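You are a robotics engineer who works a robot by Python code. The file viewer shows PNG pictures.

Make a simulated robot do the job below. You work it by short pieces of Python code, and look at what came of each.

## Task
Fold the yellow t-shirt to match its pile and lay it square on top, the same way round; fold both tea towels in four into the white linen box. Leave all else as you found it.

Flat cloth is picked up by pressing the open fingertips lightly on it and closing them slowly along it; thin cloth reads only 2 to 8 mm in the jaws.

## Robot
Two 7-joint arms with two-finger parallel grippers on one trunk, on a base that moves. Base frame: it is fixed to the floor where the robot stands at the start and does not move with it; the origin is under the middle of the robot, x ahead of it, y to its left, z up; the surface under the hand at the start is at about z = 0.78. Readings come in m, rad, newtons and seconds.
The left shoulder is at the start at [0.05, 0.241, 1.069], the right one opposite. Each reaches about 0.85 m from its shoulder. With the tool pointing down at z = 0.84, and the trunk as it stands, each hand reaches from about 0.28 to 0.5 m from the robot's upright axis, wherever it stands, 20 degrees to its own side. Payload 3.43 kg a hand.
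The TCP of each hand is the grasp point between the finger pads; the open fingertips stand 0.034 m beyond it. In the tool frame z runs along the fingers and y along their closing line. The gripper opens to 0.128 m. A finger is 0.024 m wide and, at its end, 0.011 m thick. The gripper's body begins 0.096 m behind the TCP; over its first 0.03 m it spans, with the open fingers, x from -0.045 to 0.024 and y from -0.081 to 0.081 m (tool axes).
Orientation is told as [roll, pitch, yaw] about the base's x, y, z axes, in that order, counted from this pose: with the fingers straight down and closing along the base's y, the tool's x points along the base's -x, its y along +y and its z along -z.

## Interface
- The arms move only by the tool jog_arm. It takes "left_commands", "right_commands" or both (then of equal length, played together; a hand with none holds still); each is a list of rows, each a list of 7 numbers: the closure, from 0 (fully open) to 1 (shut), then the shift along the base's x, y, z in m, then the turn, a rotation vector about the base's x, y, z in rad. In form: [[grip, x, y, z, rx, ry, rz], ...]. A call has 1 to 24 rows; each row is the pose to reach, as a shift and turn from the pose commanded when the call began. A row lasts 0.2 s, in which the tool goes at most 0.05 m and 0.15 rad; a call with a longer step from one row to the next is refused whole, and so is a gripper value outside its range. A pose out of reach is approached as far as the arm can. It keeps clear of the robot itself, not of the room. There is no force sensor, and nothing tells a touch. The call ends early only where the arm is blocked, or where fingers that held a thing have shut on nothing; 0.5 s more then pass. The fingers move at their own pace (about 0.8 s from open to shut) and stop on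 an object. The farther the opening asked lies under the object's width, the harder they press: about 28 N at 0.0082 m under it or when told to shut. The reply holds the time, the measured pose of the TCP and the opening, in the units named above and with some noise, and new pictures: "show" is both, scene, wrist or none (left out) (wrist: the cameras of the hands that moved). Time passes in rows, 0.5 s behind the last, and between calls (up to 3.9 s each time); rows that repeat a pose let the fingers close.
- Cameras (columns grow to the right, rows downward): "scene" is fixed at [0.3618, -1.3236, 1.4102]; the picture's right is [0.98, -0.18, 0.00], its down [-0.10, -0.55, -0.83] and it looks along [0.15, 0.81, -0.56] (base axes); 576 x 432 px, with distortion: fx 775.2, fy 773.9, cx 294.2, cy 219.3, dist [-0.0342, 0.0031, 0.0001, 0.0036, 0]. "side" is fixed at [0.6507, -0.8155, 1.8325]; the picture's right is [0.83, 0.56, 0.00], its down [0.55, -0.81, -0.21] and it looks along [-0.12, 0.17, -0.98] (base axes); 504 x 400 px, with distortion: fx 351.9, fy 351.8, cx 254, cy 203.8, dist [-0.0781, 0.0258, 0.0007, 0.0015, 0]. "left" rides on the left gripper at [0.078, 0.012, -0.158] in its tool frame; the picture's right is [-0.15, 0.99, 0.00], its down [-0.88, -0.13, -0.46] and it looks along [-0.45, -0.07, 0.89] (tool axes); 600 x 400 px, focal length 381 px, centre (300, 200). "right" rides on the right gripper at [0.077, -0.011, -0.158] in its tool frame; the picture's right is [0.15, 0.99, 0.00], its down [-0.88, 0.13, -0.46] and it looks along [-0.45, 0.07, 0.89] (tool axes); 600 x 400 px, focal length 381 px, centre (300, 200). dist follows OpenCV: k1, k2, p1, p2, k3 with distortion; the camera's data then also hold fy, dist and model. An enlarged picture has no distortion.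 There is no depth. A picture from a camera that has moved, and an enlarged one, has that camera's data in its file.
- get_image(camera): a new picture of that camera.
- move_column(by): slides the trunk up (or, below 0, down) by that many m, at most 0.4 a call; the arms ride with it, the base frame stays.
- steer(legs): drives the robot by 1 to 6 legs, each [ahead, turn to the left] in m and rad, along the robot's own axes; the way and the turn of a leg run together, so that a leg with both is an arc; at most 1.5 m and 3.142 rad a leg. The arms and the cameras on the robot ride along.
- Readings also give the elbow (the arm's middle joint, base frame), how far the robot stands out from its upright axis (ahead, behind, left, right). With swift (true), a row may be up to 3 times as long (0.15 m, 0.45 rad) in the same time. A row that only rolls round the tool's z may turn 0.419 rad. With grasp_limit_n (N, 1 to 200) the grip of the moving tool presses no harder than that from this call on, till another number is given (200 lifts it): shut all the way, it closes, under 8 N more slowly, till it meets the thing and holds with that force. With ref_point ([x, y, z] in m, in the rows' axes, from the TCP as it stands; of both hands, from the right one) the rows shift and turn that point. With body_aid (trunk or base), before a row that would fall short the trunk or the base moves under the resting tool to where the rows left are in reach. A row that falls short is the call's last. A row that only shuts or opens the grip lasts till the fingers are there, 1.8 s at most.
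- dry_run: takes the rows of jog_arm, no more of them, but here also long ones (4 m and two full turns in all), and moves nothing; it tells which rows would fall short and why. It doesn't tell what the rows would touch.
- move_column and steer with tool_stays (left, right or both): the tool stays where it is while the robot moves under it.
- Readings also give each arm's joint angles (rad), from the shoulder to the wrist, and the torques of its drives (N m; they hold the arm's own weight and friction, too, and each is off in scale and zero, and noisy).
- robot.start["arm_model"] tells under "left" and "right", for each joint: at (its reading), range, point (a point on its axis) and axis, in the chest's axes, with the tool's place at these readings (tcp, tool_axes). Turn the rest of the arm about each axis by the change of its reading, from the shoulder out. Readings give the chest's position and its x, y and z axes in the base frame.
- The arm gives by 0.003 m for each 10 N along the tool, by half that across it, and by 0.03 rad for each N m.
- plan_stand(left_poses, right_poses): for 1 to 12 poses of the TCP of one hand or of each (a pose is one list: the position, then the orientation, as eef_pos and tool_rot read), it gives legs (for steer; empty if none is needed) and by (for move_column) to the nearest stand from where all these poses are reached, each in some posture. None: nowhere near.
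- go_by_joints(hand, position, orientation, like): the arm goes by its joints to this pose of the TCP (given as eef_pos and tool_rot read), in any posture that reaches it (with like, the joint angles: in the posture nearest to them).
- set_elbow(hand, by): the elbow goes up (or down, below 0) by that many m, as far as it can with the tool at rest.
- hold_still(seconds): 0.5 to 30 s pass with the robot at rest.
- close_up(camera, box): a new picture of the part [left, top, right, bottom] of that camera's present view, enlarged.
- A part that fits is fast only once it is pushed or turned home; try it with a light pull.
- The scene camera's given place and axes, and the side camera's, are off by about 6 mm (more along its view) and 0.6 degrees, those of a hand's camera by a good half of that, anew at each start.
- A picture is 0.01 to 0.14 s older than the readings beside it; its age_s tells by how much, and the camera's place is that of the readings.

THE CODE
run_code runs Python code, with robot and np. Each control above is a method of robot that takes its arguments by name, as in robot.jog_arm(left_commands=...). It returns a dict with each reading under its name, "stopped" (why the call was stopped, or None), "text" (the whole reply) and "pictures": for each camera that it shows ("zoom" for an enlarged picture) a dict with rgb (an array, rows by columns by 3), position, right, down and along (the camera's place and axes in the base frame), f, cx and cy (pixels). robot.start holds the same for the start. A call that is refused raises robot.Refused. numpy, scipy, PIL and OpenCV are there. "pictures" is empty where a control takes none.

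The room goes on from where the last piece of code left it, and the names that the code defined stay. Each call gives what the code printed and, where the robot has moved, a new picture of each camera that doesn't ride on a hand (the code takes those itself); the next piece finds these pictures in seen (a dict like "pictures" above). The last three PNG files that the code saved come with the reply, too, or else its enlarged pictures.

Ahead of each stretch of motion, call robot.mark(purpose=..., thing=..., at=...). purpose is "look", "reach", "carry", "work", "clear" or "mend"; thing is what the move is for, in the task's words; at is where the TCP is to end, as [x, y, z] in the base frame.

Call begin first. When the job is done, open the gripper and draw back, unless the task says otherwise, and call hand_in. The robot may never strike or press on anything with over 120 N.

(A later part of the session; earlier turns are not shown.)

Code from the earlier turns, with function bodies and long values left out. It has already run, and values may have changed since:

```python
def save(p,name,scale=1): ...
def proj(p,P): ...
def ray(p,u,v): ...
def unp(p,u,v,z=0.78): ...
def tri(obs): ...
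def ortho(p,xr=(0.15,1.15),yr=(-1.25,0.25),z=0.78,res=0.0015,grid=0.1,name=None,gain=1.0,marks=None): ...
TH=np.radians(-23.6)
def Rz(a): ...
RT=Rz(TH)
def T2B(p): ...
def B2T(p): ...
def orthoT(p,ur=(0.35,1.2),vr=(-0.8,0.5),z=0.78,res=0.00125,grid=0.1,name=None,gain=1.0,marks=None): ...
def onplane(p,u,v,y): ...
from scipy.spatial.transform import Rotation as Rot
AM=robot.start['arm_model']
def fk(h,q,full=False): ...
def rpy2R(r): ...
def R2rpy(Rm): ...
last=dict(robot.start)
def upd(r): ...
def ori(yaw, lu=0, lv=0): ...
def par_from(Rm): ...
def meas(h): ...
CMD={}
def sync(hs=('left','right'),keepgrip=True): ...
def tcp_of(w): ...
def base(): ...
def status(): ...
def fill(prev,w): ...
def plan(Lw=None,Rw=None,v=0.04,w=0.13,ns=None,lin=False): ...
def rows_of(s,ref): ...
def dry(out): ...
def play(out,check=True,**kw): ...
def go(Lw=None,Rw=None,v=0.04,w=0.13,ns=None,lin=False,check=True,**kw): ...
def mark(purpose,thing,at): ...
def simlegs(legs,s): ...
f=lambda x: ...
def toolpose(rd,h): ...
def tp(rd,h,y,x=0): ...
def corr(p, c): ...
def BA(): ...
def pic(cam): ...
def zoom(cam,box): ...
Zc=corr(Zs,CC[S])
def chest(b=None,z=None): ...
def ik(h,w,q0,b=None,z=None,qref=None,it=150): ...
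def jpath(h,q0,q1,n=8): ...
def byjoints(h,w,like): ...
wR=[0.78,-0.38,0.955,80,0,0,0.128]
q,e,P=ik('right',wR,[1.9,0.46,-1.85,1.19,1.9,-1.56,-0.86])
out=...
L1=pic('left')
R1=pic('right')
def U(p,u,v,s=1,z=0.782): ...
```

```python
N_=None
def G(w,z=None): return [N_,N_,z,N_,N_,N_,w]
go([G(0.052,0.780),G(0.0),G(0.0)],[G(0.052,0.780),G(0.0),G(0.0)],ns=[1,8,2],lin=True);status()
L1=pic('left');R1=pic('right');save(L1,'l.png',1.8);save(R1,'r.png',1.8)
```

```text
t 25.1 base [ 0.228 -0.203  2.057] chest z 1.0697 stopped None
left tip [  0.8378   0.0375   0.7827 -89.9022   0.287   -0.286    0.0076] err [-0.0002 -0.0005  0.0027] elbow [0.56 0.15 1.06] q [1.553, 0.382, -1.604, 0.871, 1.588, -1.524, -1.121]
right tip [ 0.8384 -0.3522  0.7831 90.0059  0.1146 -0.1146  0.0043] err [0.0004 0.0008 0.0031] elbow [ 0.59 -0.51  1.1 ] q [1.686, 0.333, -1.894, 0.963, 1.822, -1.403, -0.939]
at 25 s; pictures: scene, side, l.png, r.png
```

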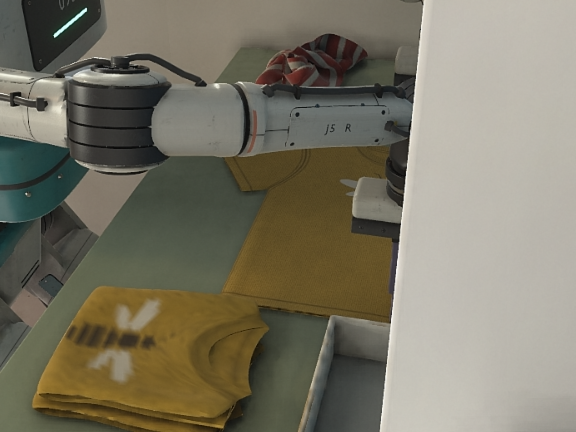

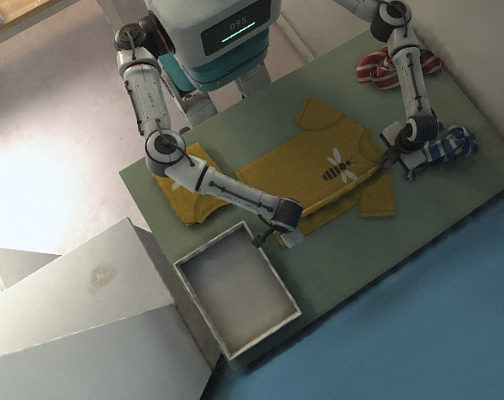

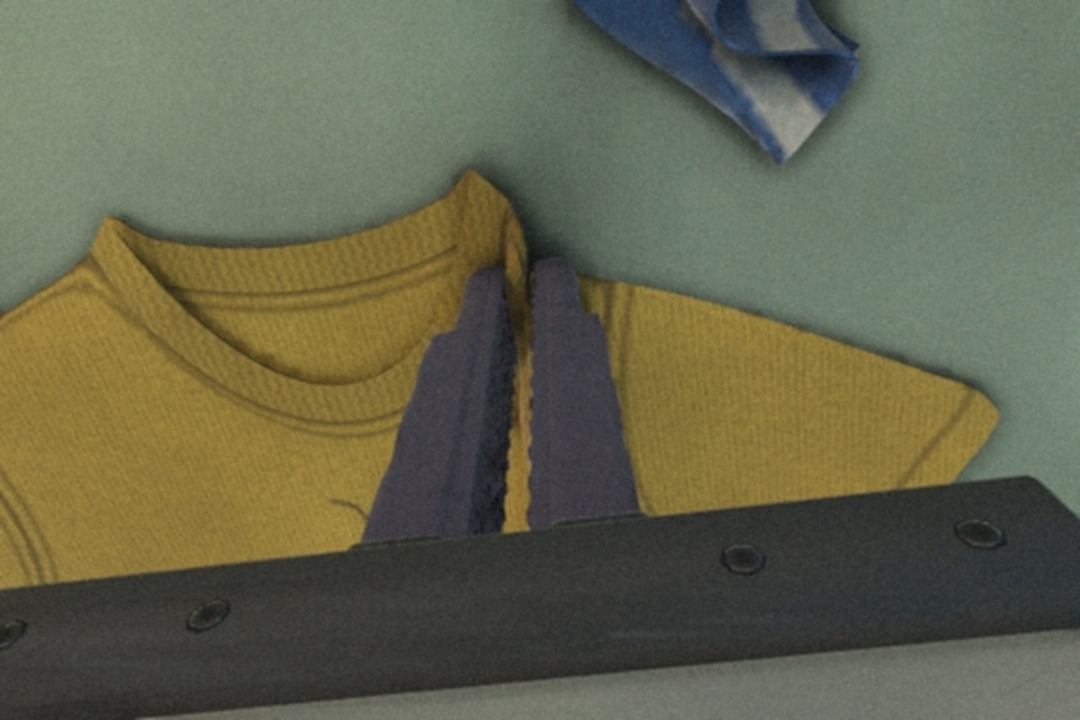

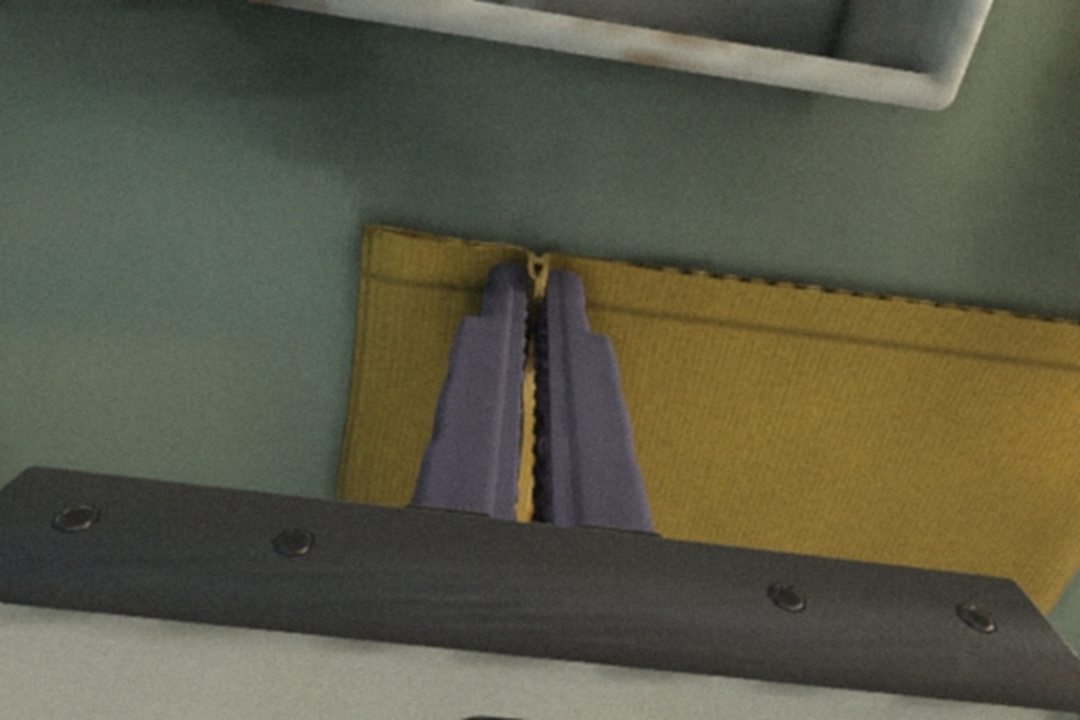

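```python
z=zoom('right',[250,110,350,180]);save(z,'z1.png',1.5)
z=zoom('side',[220,80,410,265]);save(z,'z2.png',2)
def both(ws,vL,vR):
    return [[w[0],vL+w[1],w[2],-90,w[3],0] for w in ws],[[w[0],vR+w[1],w[2],90,w[3],0] for w in ws]
ws=[[0.83,0,0.88,5],[0.84,0.005,1.02,22],[0.88,0.015,1.15,40],[0.86,0.015,1.09,40],[0.72,0.015,0.94,35],[0.60,0.015,0.83,25],[0.56,0.015,0.79,20]]
out=plan(*both(ws,0.038,-0.353));print(len(out['left']),dry(out))
for h in('left','right'):
    q=last[h+'_joint angles']
    for w in out[h][::3]:
        q,e,P=ik(h,w,q);print(h,w[:5].round(2),q.round(2),round(e,4),P[3].round(2))
```

```text
26 left hand would fall short: row 22, 23, 24 (row 22: joint 4 at its end (1 is at the shoulder); short by 0.014 m and 0.017 rad; the last pose is in reach with the trunk moved by 0.1 m; with body_aid the robot looks for a place from which the rows are in reach)
right hand would fall short: row 22, 23, 24 (row 22: joint 4 at its end (1 is at the shoulder); short by 0.005 m and 0.0 rad; the last pose is in reach with the trunk moved by 0.1 m; with body_aid the robot looks for a place from which the rows are in reach)
left [  0.84   0.04   0.78 -90.     0.  ] [ 1.55  0.37 -1.61  0.86  1.59 -1.53 -1.13] 0.0 [0.56 0.15 1.06]
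left [  0.83   0.04   0.88 -90.     5.  ] [ 1.71  0.48 -1.57  1.07  1.6  -1.62 -1.02] 0.0 [0.54 0.18 1.11]
left [  0.84   0.04   0.99 -90.    17.32] [ 1.88  0.57 -1.51  1.24  1.57 -1.62 -0.93] 0.0 [0.52 0.2  1.15]
left [  0.86   0.05   1.1  -90.    33.19] [ 2.03  0.59 -1.46  1.26  1.48 -1.57 -0.94] 0.0 [0.5  0.21 1.19]
left [  0.87   0.05   1.13 -90.    40.  ] [ 2.05  0.63 -1.45  1.32  1.42 -1.5  -0.92] 0.0 [0.49 0.22 1.19]
left [  0.82   0.05   1.04 -90.    39.28] [ 1.94  0.84 -1.49  1.74  1.35 -1.43 -0.7 ] 0.0 [0.46 0.27 1.15]
left [  0.75   0.05   0.97 -90.    36.27] [ 1.88  1.01 -1.53  2.09  1.31 -1.43 -0.51] 0.0 [0.43 0.3  1.12]
left [  0.66   0.05   0.88 -90.    30.6 ] [ 1.78  1.17 -1.6   2.4   1.24 -1.42 -0.35] 0.0 [0.39 0.32 1.1 ]
left [  0.58   0.05   0.81 -90.    22.5 ] [ 1.65  1.26 -1.72  2.48  1.15 -1.41 -0.25] 0.0447 [0.37 0.34 1.08]
right [ 0.84 -0.35  0.78 90.    0.  ] [ 1.68  0.34 -1.89  0.96  1.82 -1.4  -0.94] 0.0 [ 0.59 -0.51  1.1 ]
right [ 0.83 -0.35  0.88 90.    5.  ] [ 1.87  0.42 -1.86  1.15  1.83 -1.48 -0.84] 0.0 [ 0.57 -0.54  1.15]
right [ 0.84 -0.35  0.99 90.   17.32] [ 2.07  0.48 -1.82  1.31  1.78 -1.48 -0.74] 0.0 [ 0.54 -0.56  1.2 ]
right [ 0.86 -0.34  1.1  90.   33.19] [ 2.24  0.47 -1.78  1.3   1.68 -1.44 -0.72] 0.0 [ 0.52 -0.55  1.24]
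right [ 0.87 -0.34  1.13 90.   40.  ] [ 2.27  0.48 -1.79  1.35  1.6  -1.38 -0.67] 0.0 [ 0.51 -0.56  1.25]
right [ 0.82 -0.34  1.04 90.   39.28] [ 2.24  0.63 -1.86  1.76  1.49 -1.3  -0.39] 0.0 [ 0.5  -0.6   1.23]
right [ 0.75 -0.34  0.97 90.   36.27] [ 2.22  0.72 -1.91  2.1   1.41 -1.31 -0.14] 0.0 [ 0.49 -0.62  1.21]
right [ 0.66 -0.34  0.88 90.   30.6 ] [ 2.15  0.74 -1.97  2.39  1.32 -1.32  0.14] 0.0 [ 0.5  -0.63  1.2 ]
right [ 0.58 -0.34  0.81 90.   22.5 ] [ 2.02  0.69 -2.05  2.48  1.22 -1.31  0.37] 0.035 [ 0.52 -0.61  1.17]
at 25 s; pictures: scene, side, z1.png, z2.png
```

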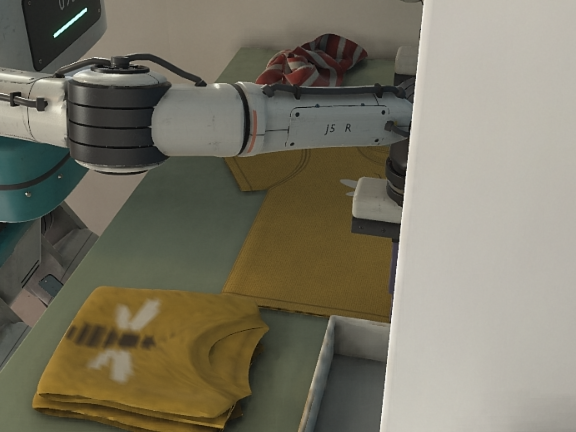

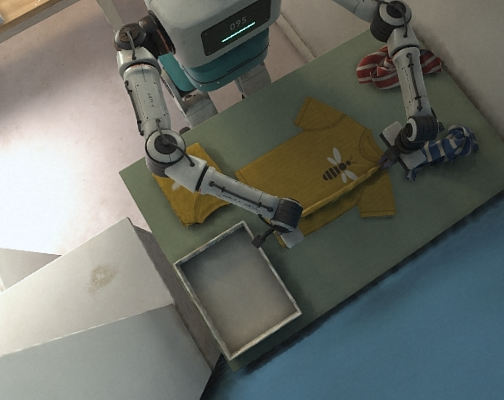

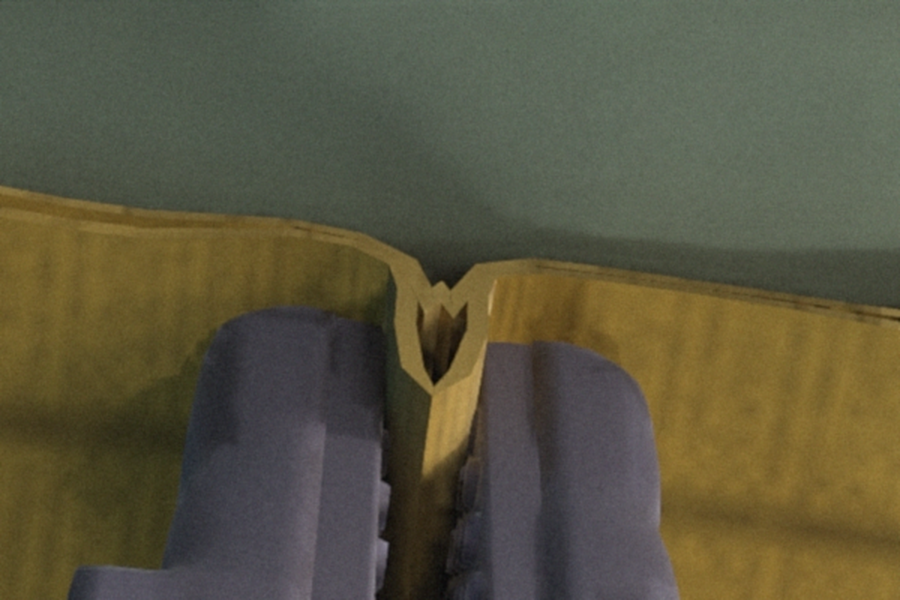

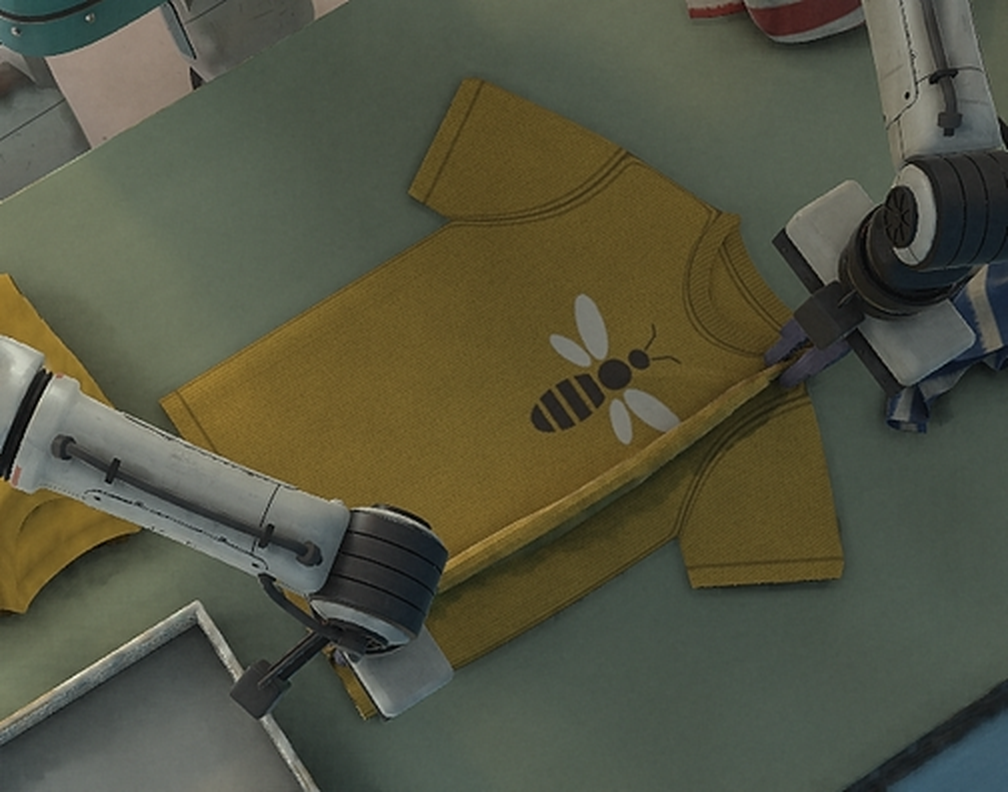

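```python
mark('work','yellow t-shirt',[0.91,0.053,1.15])
ws=[[0.825,0,0.88,5],[0.84,0.005,1.02,22],[0.91,0.015,1.15,42]]
go(*both(ws,0.038,-0.353),v=0.033);status()
z=zoom('side',[220,80,440,290]);save(z,'z1.png',2)
L1=pic('left');R1=pic('right');save(L1,'l.png',1.5);save(R1,'r.png',1.5)
```

```text
t 28.4 base [ 0.228 -0.203  2.057] chest z 1.0689 stopped None
left tip [  0.9101   0.0527   1.1498 -90.1272  41.8834   0.2207   0.0043] err [ 0.0001 -0.0003 -0.0002] elbow [0.51 0.19 1.2 ] q [2.068, 0.52, -1.473, 1.098, 1.419, -1.449, -1.03]
right tip [ 0.9106 -0.3373  1.1502 89.9401 41.826   0.1445  0.0043] err [0.0006 0.0007 0.0002] elbow [ 0.52 -0.53  1.25] q [2.255, 0.387, -1.798, 1.134, 1.618, -1.349, -0.792]
at 30 s; pictures: scene, side, z1.png, l.png, r.png
```

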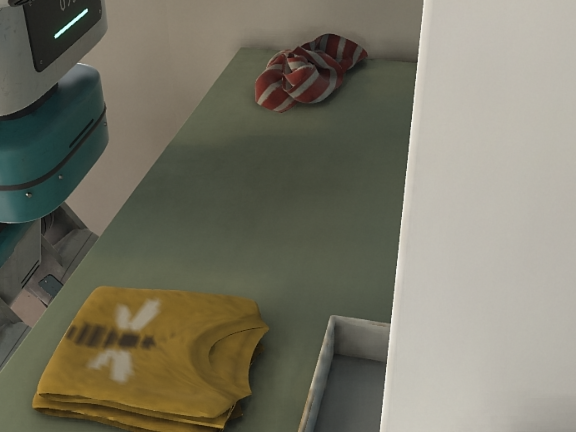

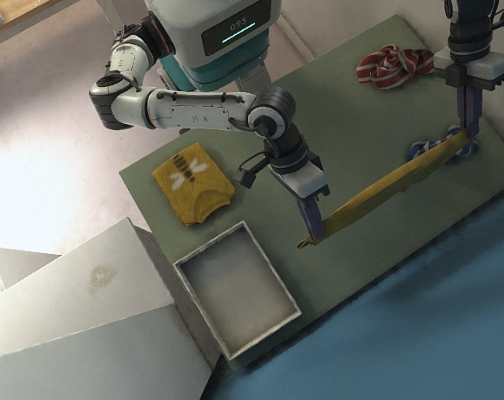

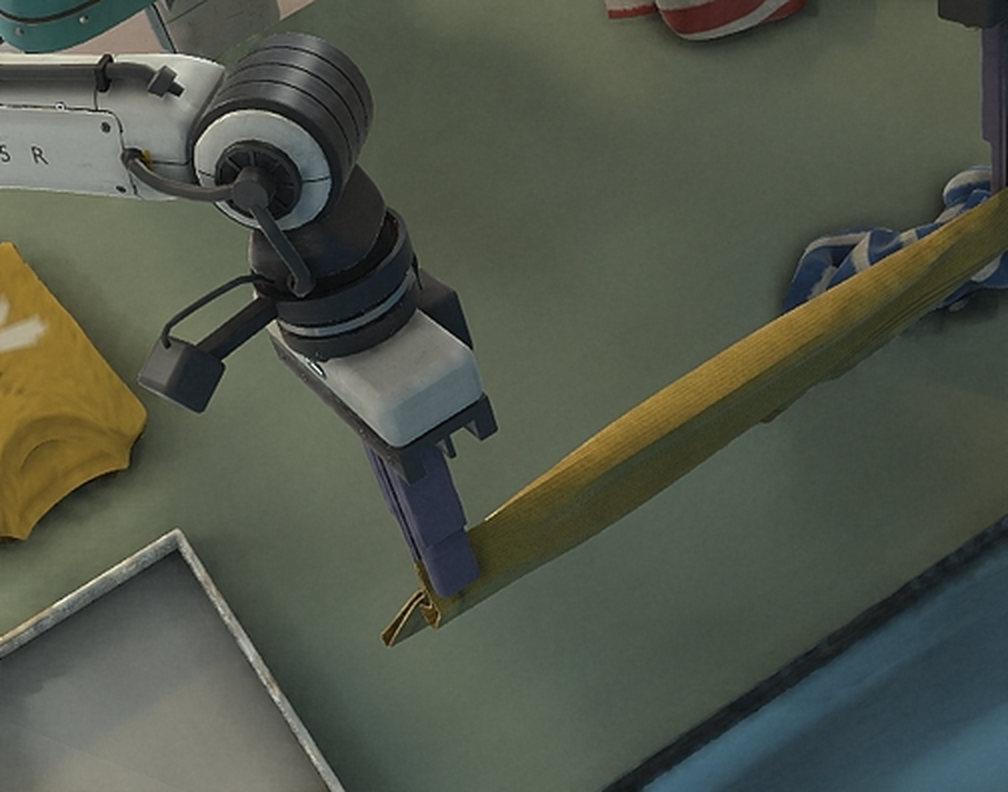

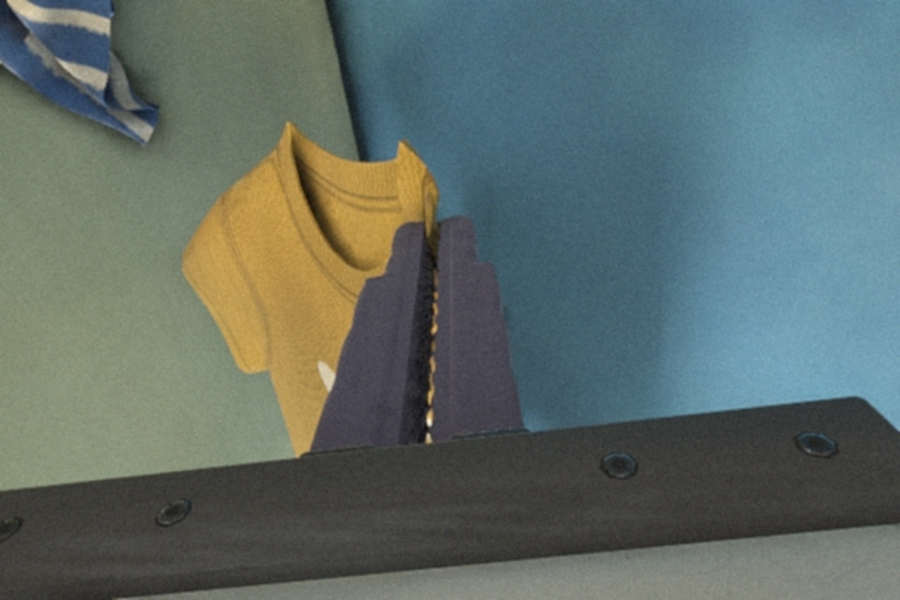

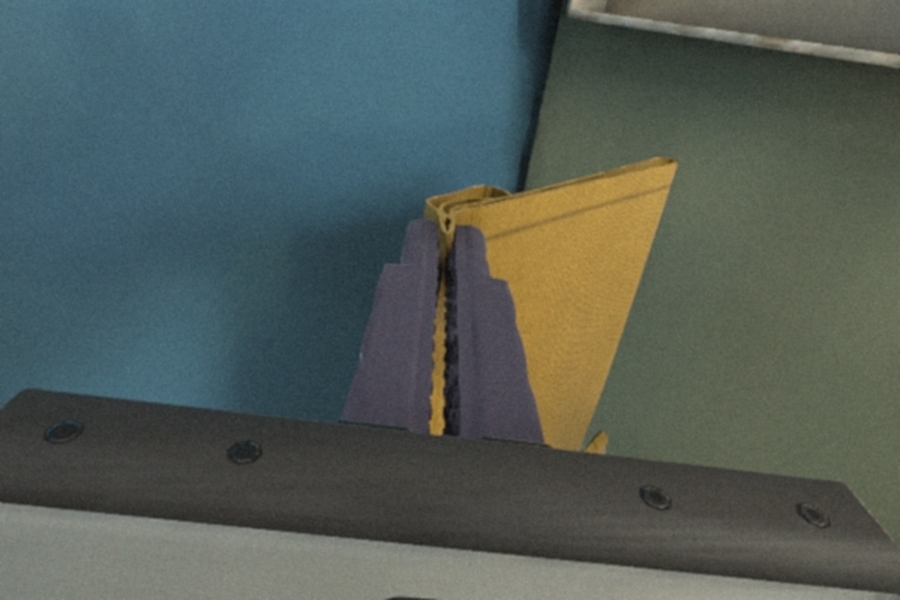

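```python
mark('work','yellow t-shirt',[0.565,0.053,0.79])
ws=[[0.895,0.015,1.11,41],[0.85,0.015,1.055,40],[0.74,0.015,0.945,35],[0.63,0.015,0.84,23],[0.585,0.015,0.803,14],[0.565,0.015,0.792,10]]
out=plan(*both(ws,0.038,-0.353),v=[0.025,0.028,0.028,0.028,0.02,0.012]);print(len(out['left']));play(out);status()
z=zoom('side',[200,70,420,280]);save(z,'z1.png',2)
L1=pic('left');R1=pic('right');save(L1,'l.png',1.5);save(R1,'r.png',1.5)
```

```text
23
t 34.8 base [ 0.228 -0.203  2.057] chest z 1.0687 stopped None
left tip [  0.565    0.053    0.7922 -89.9029  10.1986   0.0173   0.0043] err [0.     0.     0.0002] elbow [0.39 0.33 1.08] q [1.66, 1.176, -1.714, 2.429, 1.379, -1.443, -0.34]
right tip [ 0.5654 -0.338   0.792  90.1105  9.9119  0.1343  0.0043] err [0.0004 0.     0.    ] elbow [ 0.52 -0.62  1.16] q [1.993, 0.719, -2.044, 2.417, 1.466, -1.232, 0.138]
at 35 s; pictures: scene, side, z1.png, l.png, r.png
```

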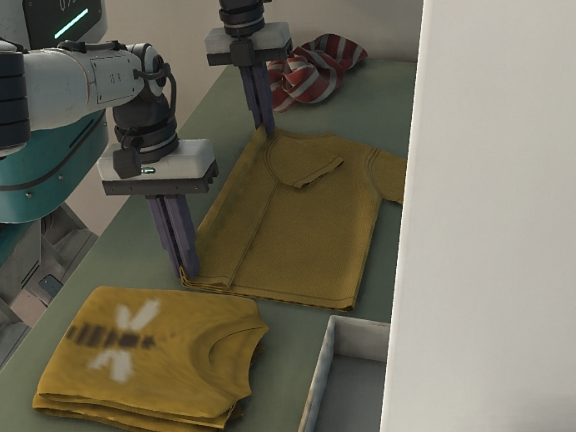

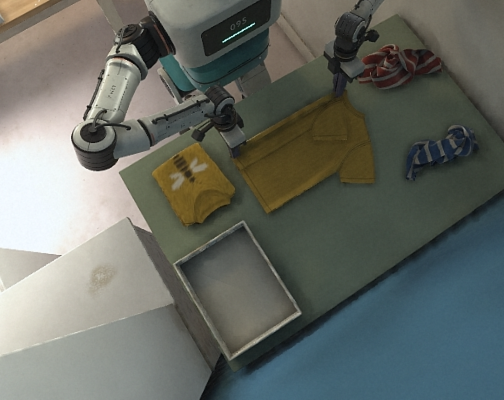

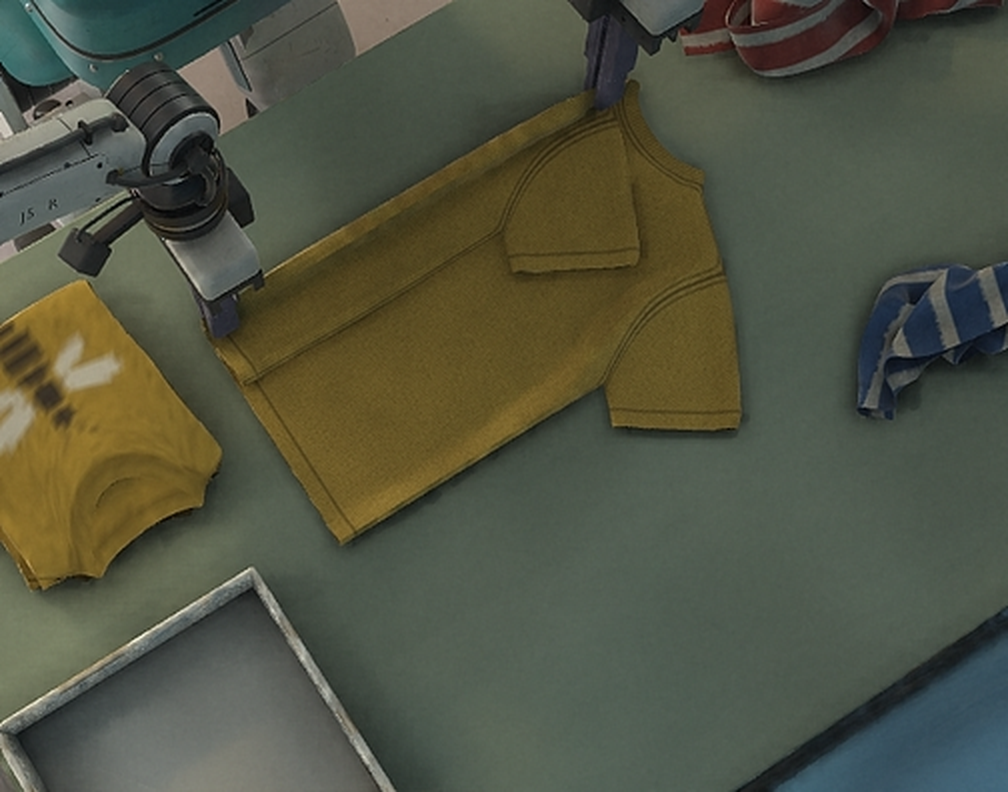

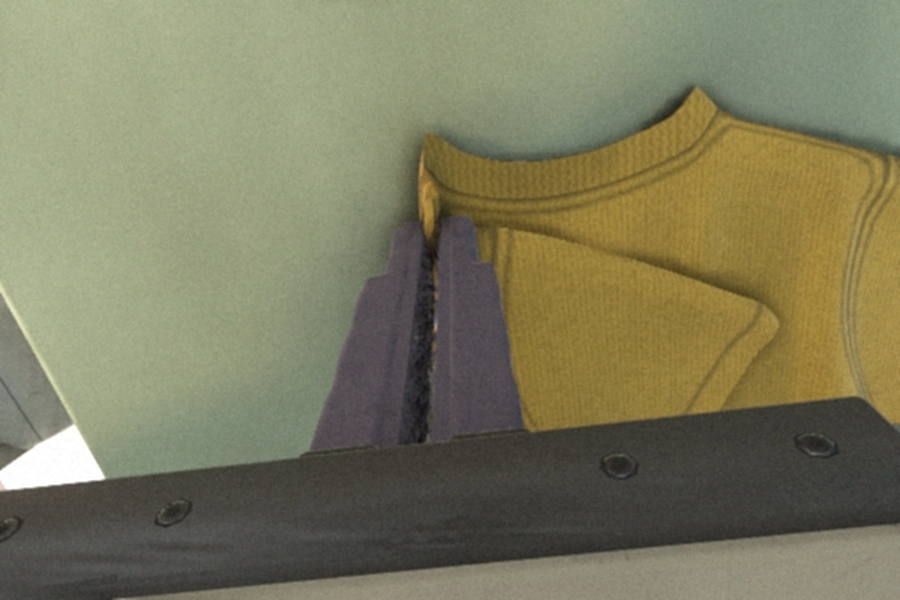

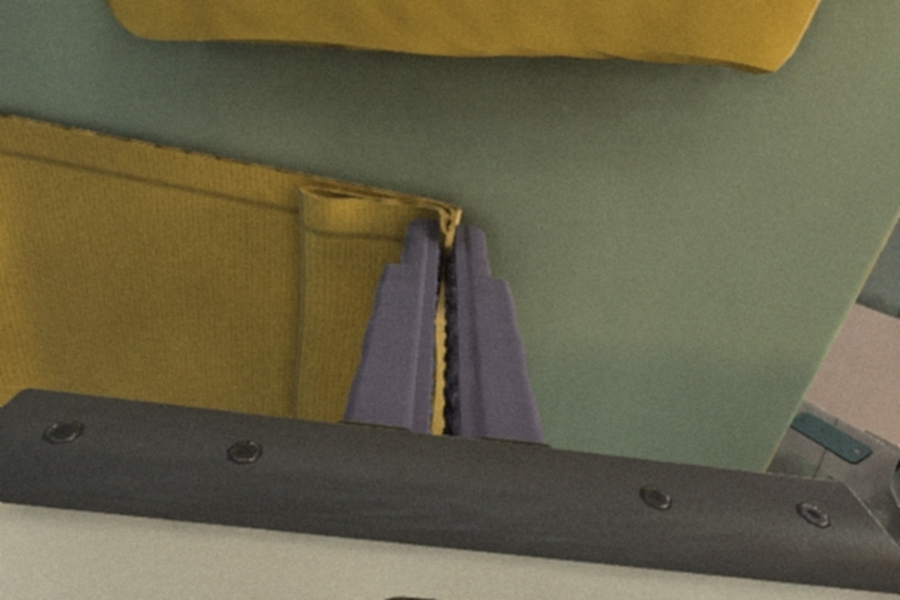

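```python
z=zoom('side',[200,70,420,280])
print(U(z,740,430,2),U(z,612,426,2),U(z,604,386,2),U(z,342,545,2),U(z,704,182,2),U(z,723,270,2))
mark('clear','yellow t-shirt',[0.54,0.053,0.85])
go([[0.548,N_,0.792,N_,6,0,0.04],[0.54,N_,0.80,N_,4,0,0.045],[0.545,N_,0.85,N_,2,0,0.05]],[[0.548,N_,0.792,N_,6,0,0.04],[0.54,N_,0.80,N_,4,0,0.045],[0.545,N_,0.85,N_,2,0,0.05]],ns=[3,2,2],v=0.03)
mark('reach','yellow t-shirt',[0.86,-0.03,0.78])
go([[0.62,0.04,0.875,-90,0,0,0.05],[0.83,-0.015,0.85,-100,0,0,0.05]],[[0.61,-0.338,0.875,90,0,0,0.05],[0.77,-0.338,0.85,90,0,0,0.05]]);status()
z=zoom('side',[200,70,420,280]);save(z,'z1.png',2)
L1=pic('left');R1=pic('right');save(L1,'l.png',1.5);save(R1,'r.png',1.5)
```

```text
[ 0.8738 -0.0203  0.782 ] [ 0.8143 -0.1088  0.782 ] [ 0.7821 -0.0945  0.782 ] [ 0.7797 -0.3541  0.782 ] [0.6764 0.085  0.782 ] [0.7512 0.0512 0.782 ]
t 39.3 base [ 0.228 -0.203  2.057] chest z 1.0697 stopped None
left tip [  0.829   -0.0146   0.8497 -99.8724  -0.508    0.0884   0.0508] err [-0.001   0.0004 -0.0003] elbow [0.57 0.12 1.1 ] q [1.681, 0.29, -1.621, 0.876, 1.669, -1.632, -1.196]
right tip [ 0.7701 -0.3374  0.8499 90.1205 -0.1148  0.1144  0.0504] err [ 0.0001  0.0006 -0.0001] elbow [ 0.56 -0.55  1.15] q [1.894, 0.473, -1.925, 1.375, 1.895, -1.436, -0.705]
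at 39 s; pictures: scene, side, z1.png, l.png, r.png
```

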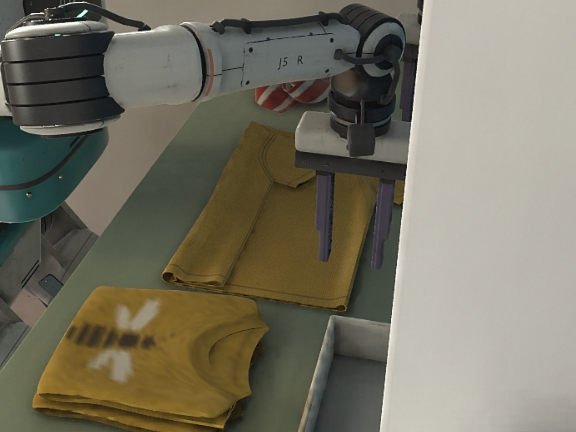

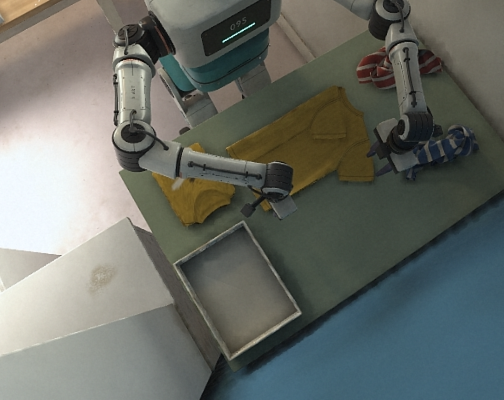

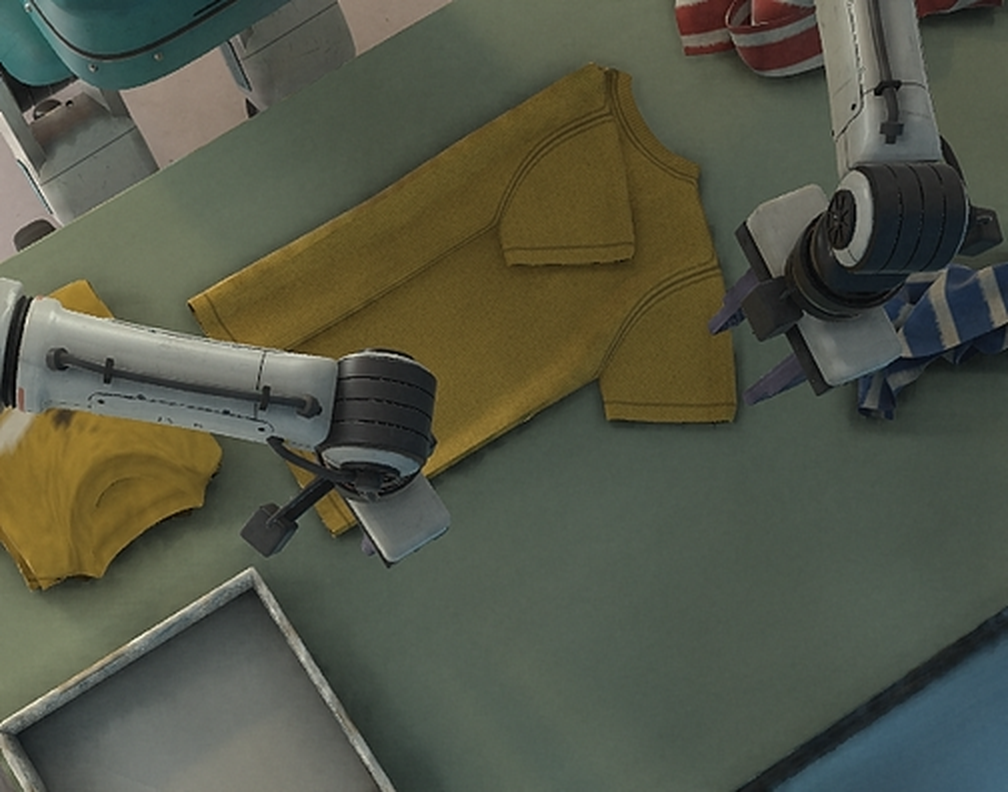

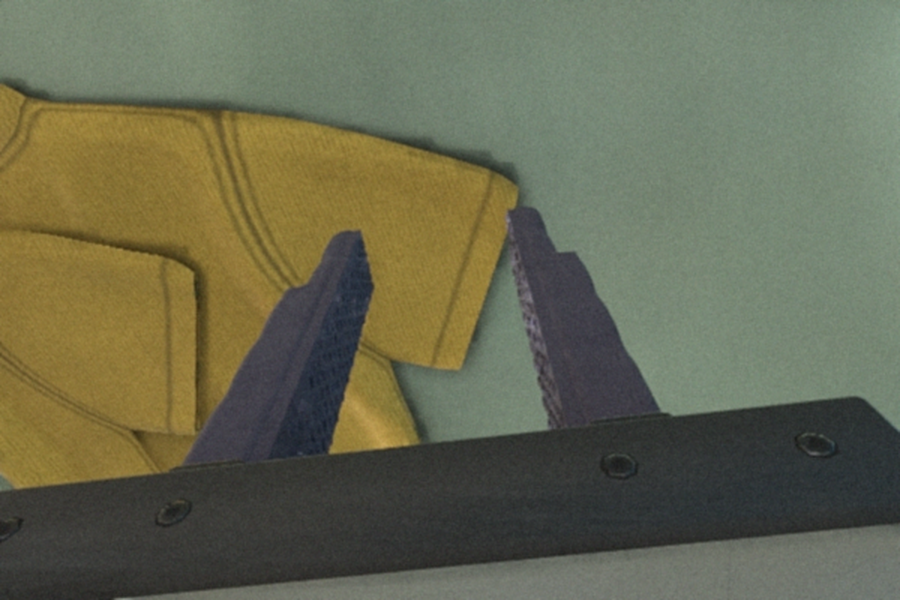

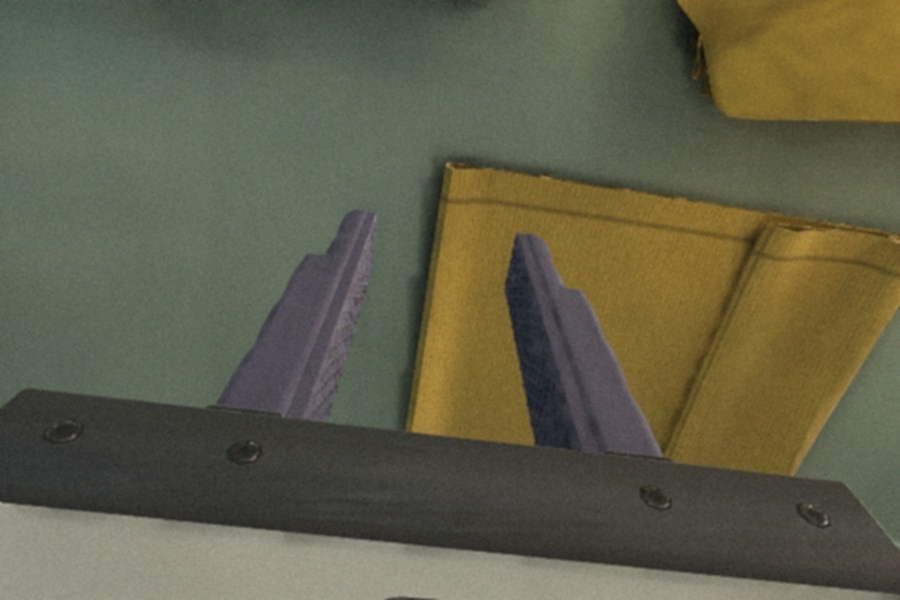

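```python
orthoT(z,ur=(0.45,0.95),vr=(-0.42,0.15),z=0.787,res=0.0005,grid=0.05,name='o.png',gain=1.4)
zz=zoom('scene',[150,220,370,330]);save(zz,'z2.png',2)
for k,a in dict(cuffT=(517,188),cuffL=(460,370),pit=(390,358),sh=(225,112),sl1T=(193,268),sl1L=(197,435)).items():print(k,U(L1,*a,1.5,0.784))
print(U(R1,447,162,1.5,0.785),U(R1,770,222,1.5,0.79),U(R1,410,430,1.5,0.785))
for k,a in dict(foldH=(188,303),foldS=(592,63),colN=(628,72),colF=(697,170),hemF=(336,535),cuffT=(736,422),cuffL=(606,420),pit=(598,379),pit1=(497,224)).items():print(k,U(z,*a,2,0.786))
```

```text
cuffT [ 0.8642 -0.0222  0.784 ]
cuffL [ 0.8085 -0.1106  0.784 ]
pit [ 0.775  -0.0917  0.784 ]
sh [0.7515 0.0499 0.784 ]
sl1T [ 0.7005 -0.012   0.784 ]
sl1L [ 0.649  -0.1071  0.784 ]
[ 0.7717 -0.3562  0.785 ] [ 0.6172 -0.3516  0.79  ] [ 0.7705 -0.1992  0.785 ]
foldH [ 0.5345 -0.3534  0.786 ]
foldS [0.5323 0.0655 0.786 ]
colN [0.5564 0.0874 0.786 ]
colF [0.6649 0.0843 0.786 ]
hemF [ 0.7706 -0.3543  0.786 ]
cuffT [ 0.8667 -0.0208  0.786 ]
cuffL [ 0.8078 -0.1115  0.786 ]
pit [ 0.775  -0.0968  0.786 ]
pit1 [ 0.6143 -0.0908  0.786 ]
at 39 s; pictures: o.png, z2.png
```

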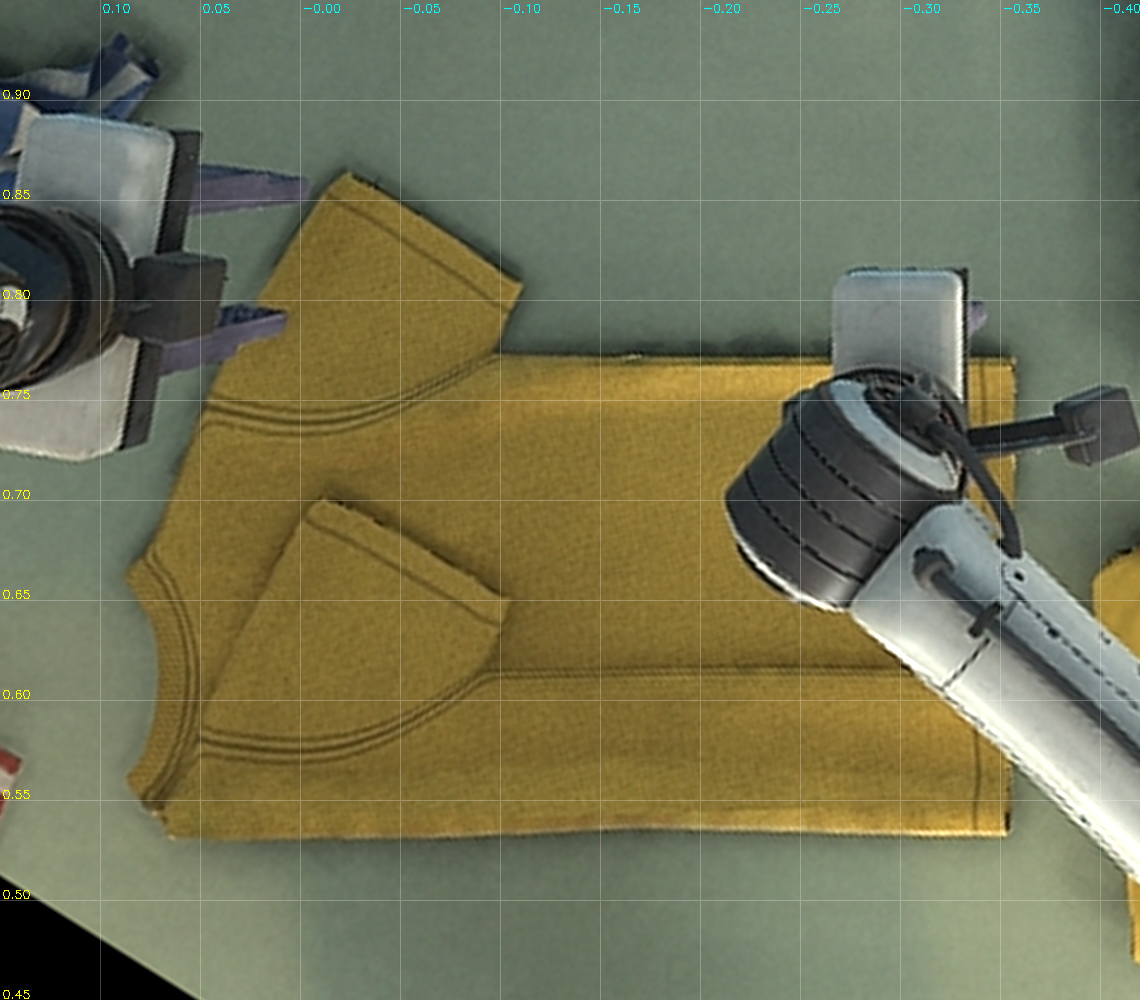

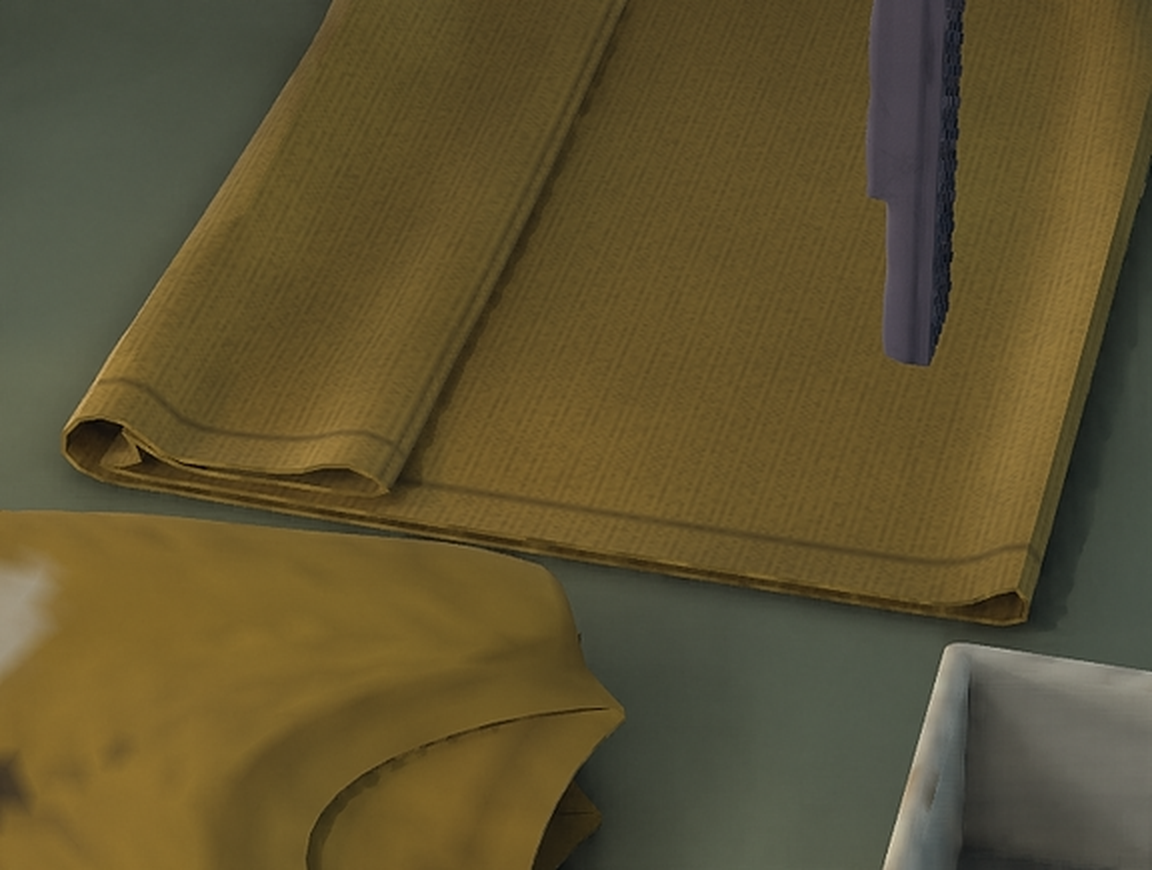

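```python
mark('reach','yellow t-shirt',[0.845,-0.031,0.781])
go([[0.845,-0.031,0.80,-90,-3,0,0.042],[0.845,-0.031,0.786],[0.845,-0.031,0.7795]],[[0.758,-0.341,0.80,90,-3,0,0.038],[0.758,-0.341,0.786],[0.758,-0.341,0.7795]],v=[0.025,0.008,0.004]);status()
L1=pic('left');R1=pic('right');save(L1,'l.png',1.5);save(R1,'r.png',1.5)
```

```text
t 40.9 base [ 0.228 -0.203  2.057] chest z 1.069 stopped None
left tip [  0.8449  -0.0307   0.7815 -89.7883  -2.8075  -0.0104   0.0418] err [-0.0001  0.0003  0.002 ] elbow [0.58 0.07 1.06] q [1.555, 0.122, -1.625, 0.581, 1.63, -1.573, -1.15]
right tip [ 0.7581 -0.3414  0.7818 90.1204 -2.9221 -0.0061  0.0382] err [ 0.0001 -0.0004  0.0023] elbow [ 0.57 -0.55  1.12] q [1.785, 0.473, -1.972, 1.381, 1.864, -1.349, -0.705]
at 41 s; pictures: scene, side, l.png, r.png
```

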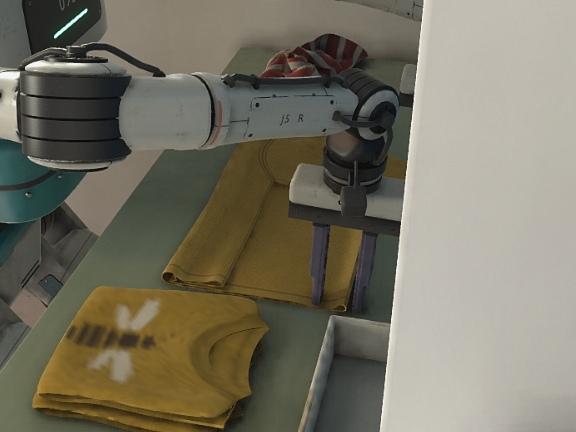

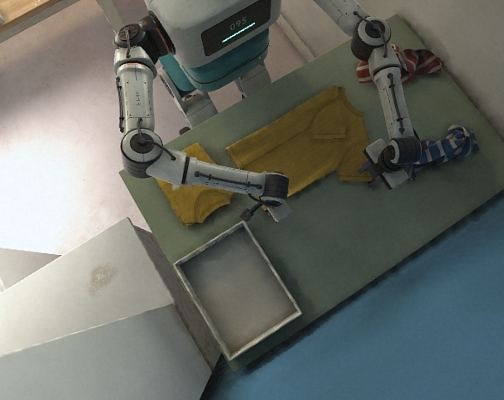

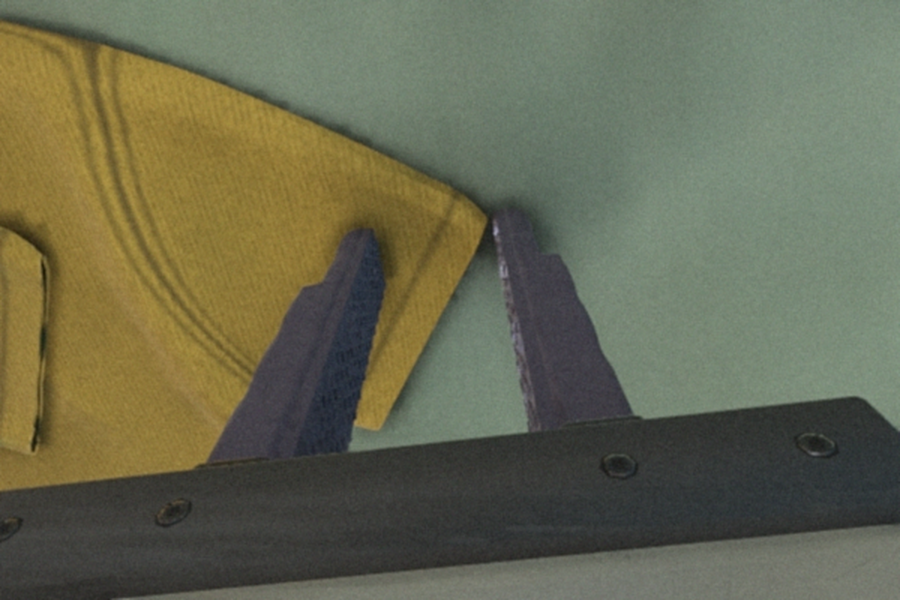

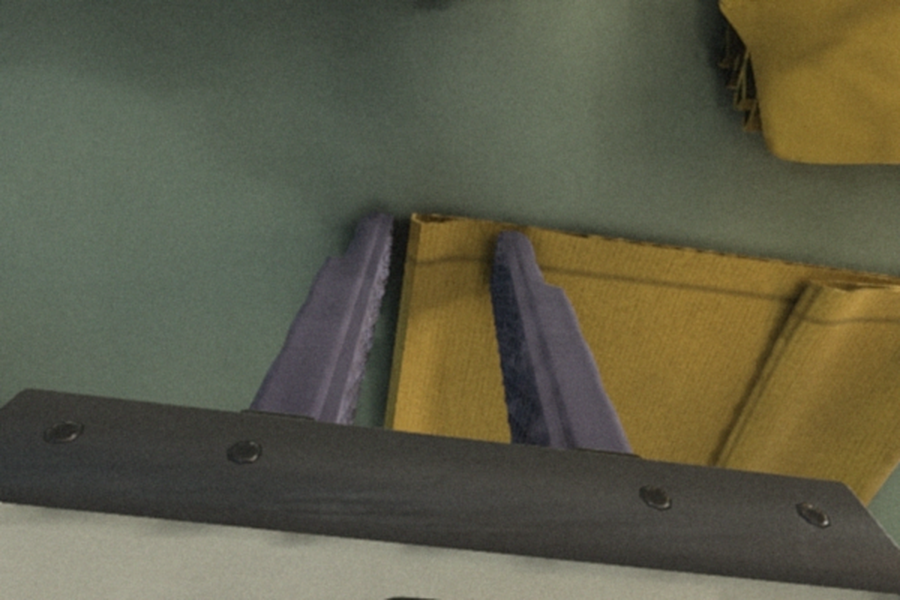

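```python
go([[0.827,N_,0.780,N_,-3,0,0.004],G(0.0),G(0.0)],[[0.742,N_,0.780,N_,-3,0,0.004],G(0.0),G(0.0)],ns=[6,1,1],lin=True);status()
zl=zoom('left',[220,90,370,200]);save(zl,'l.png',1.5);zr=zoom('right',[220,90,370,200]);save(zr,'r.png',1.5)
z=zoom('side',[200,70,420,280]);save(z,'z1.png',2)
```

```text
t 47.8 base [ 0.228 -0.203  2.057] chest z 1.069 stopped None
left tip [  0.8281  -0.0311   0.7822 -89.9091  -3.0936  -0.2342   0.0047] err [ 0.0011 -0.0001  0.0022] elbow [0.57 0.1  1.07] q [1.58, 0.211, -1.676, 0.771, 1.681, -1.55, -1.054]
right tip [ 0.7429 -0.3408  0.7825 90.003  -2.8075 -0.1148  0.0047] err [0.0009 0.0002 0.0025] elbow [ 0.57 -0.56  1.12] q [1.799, 0.504, -1.974, 1.464, 1.848, -1.34, -0.653]
at 48 s; pictures: scene, side, l.png, r.png, z1.png
```

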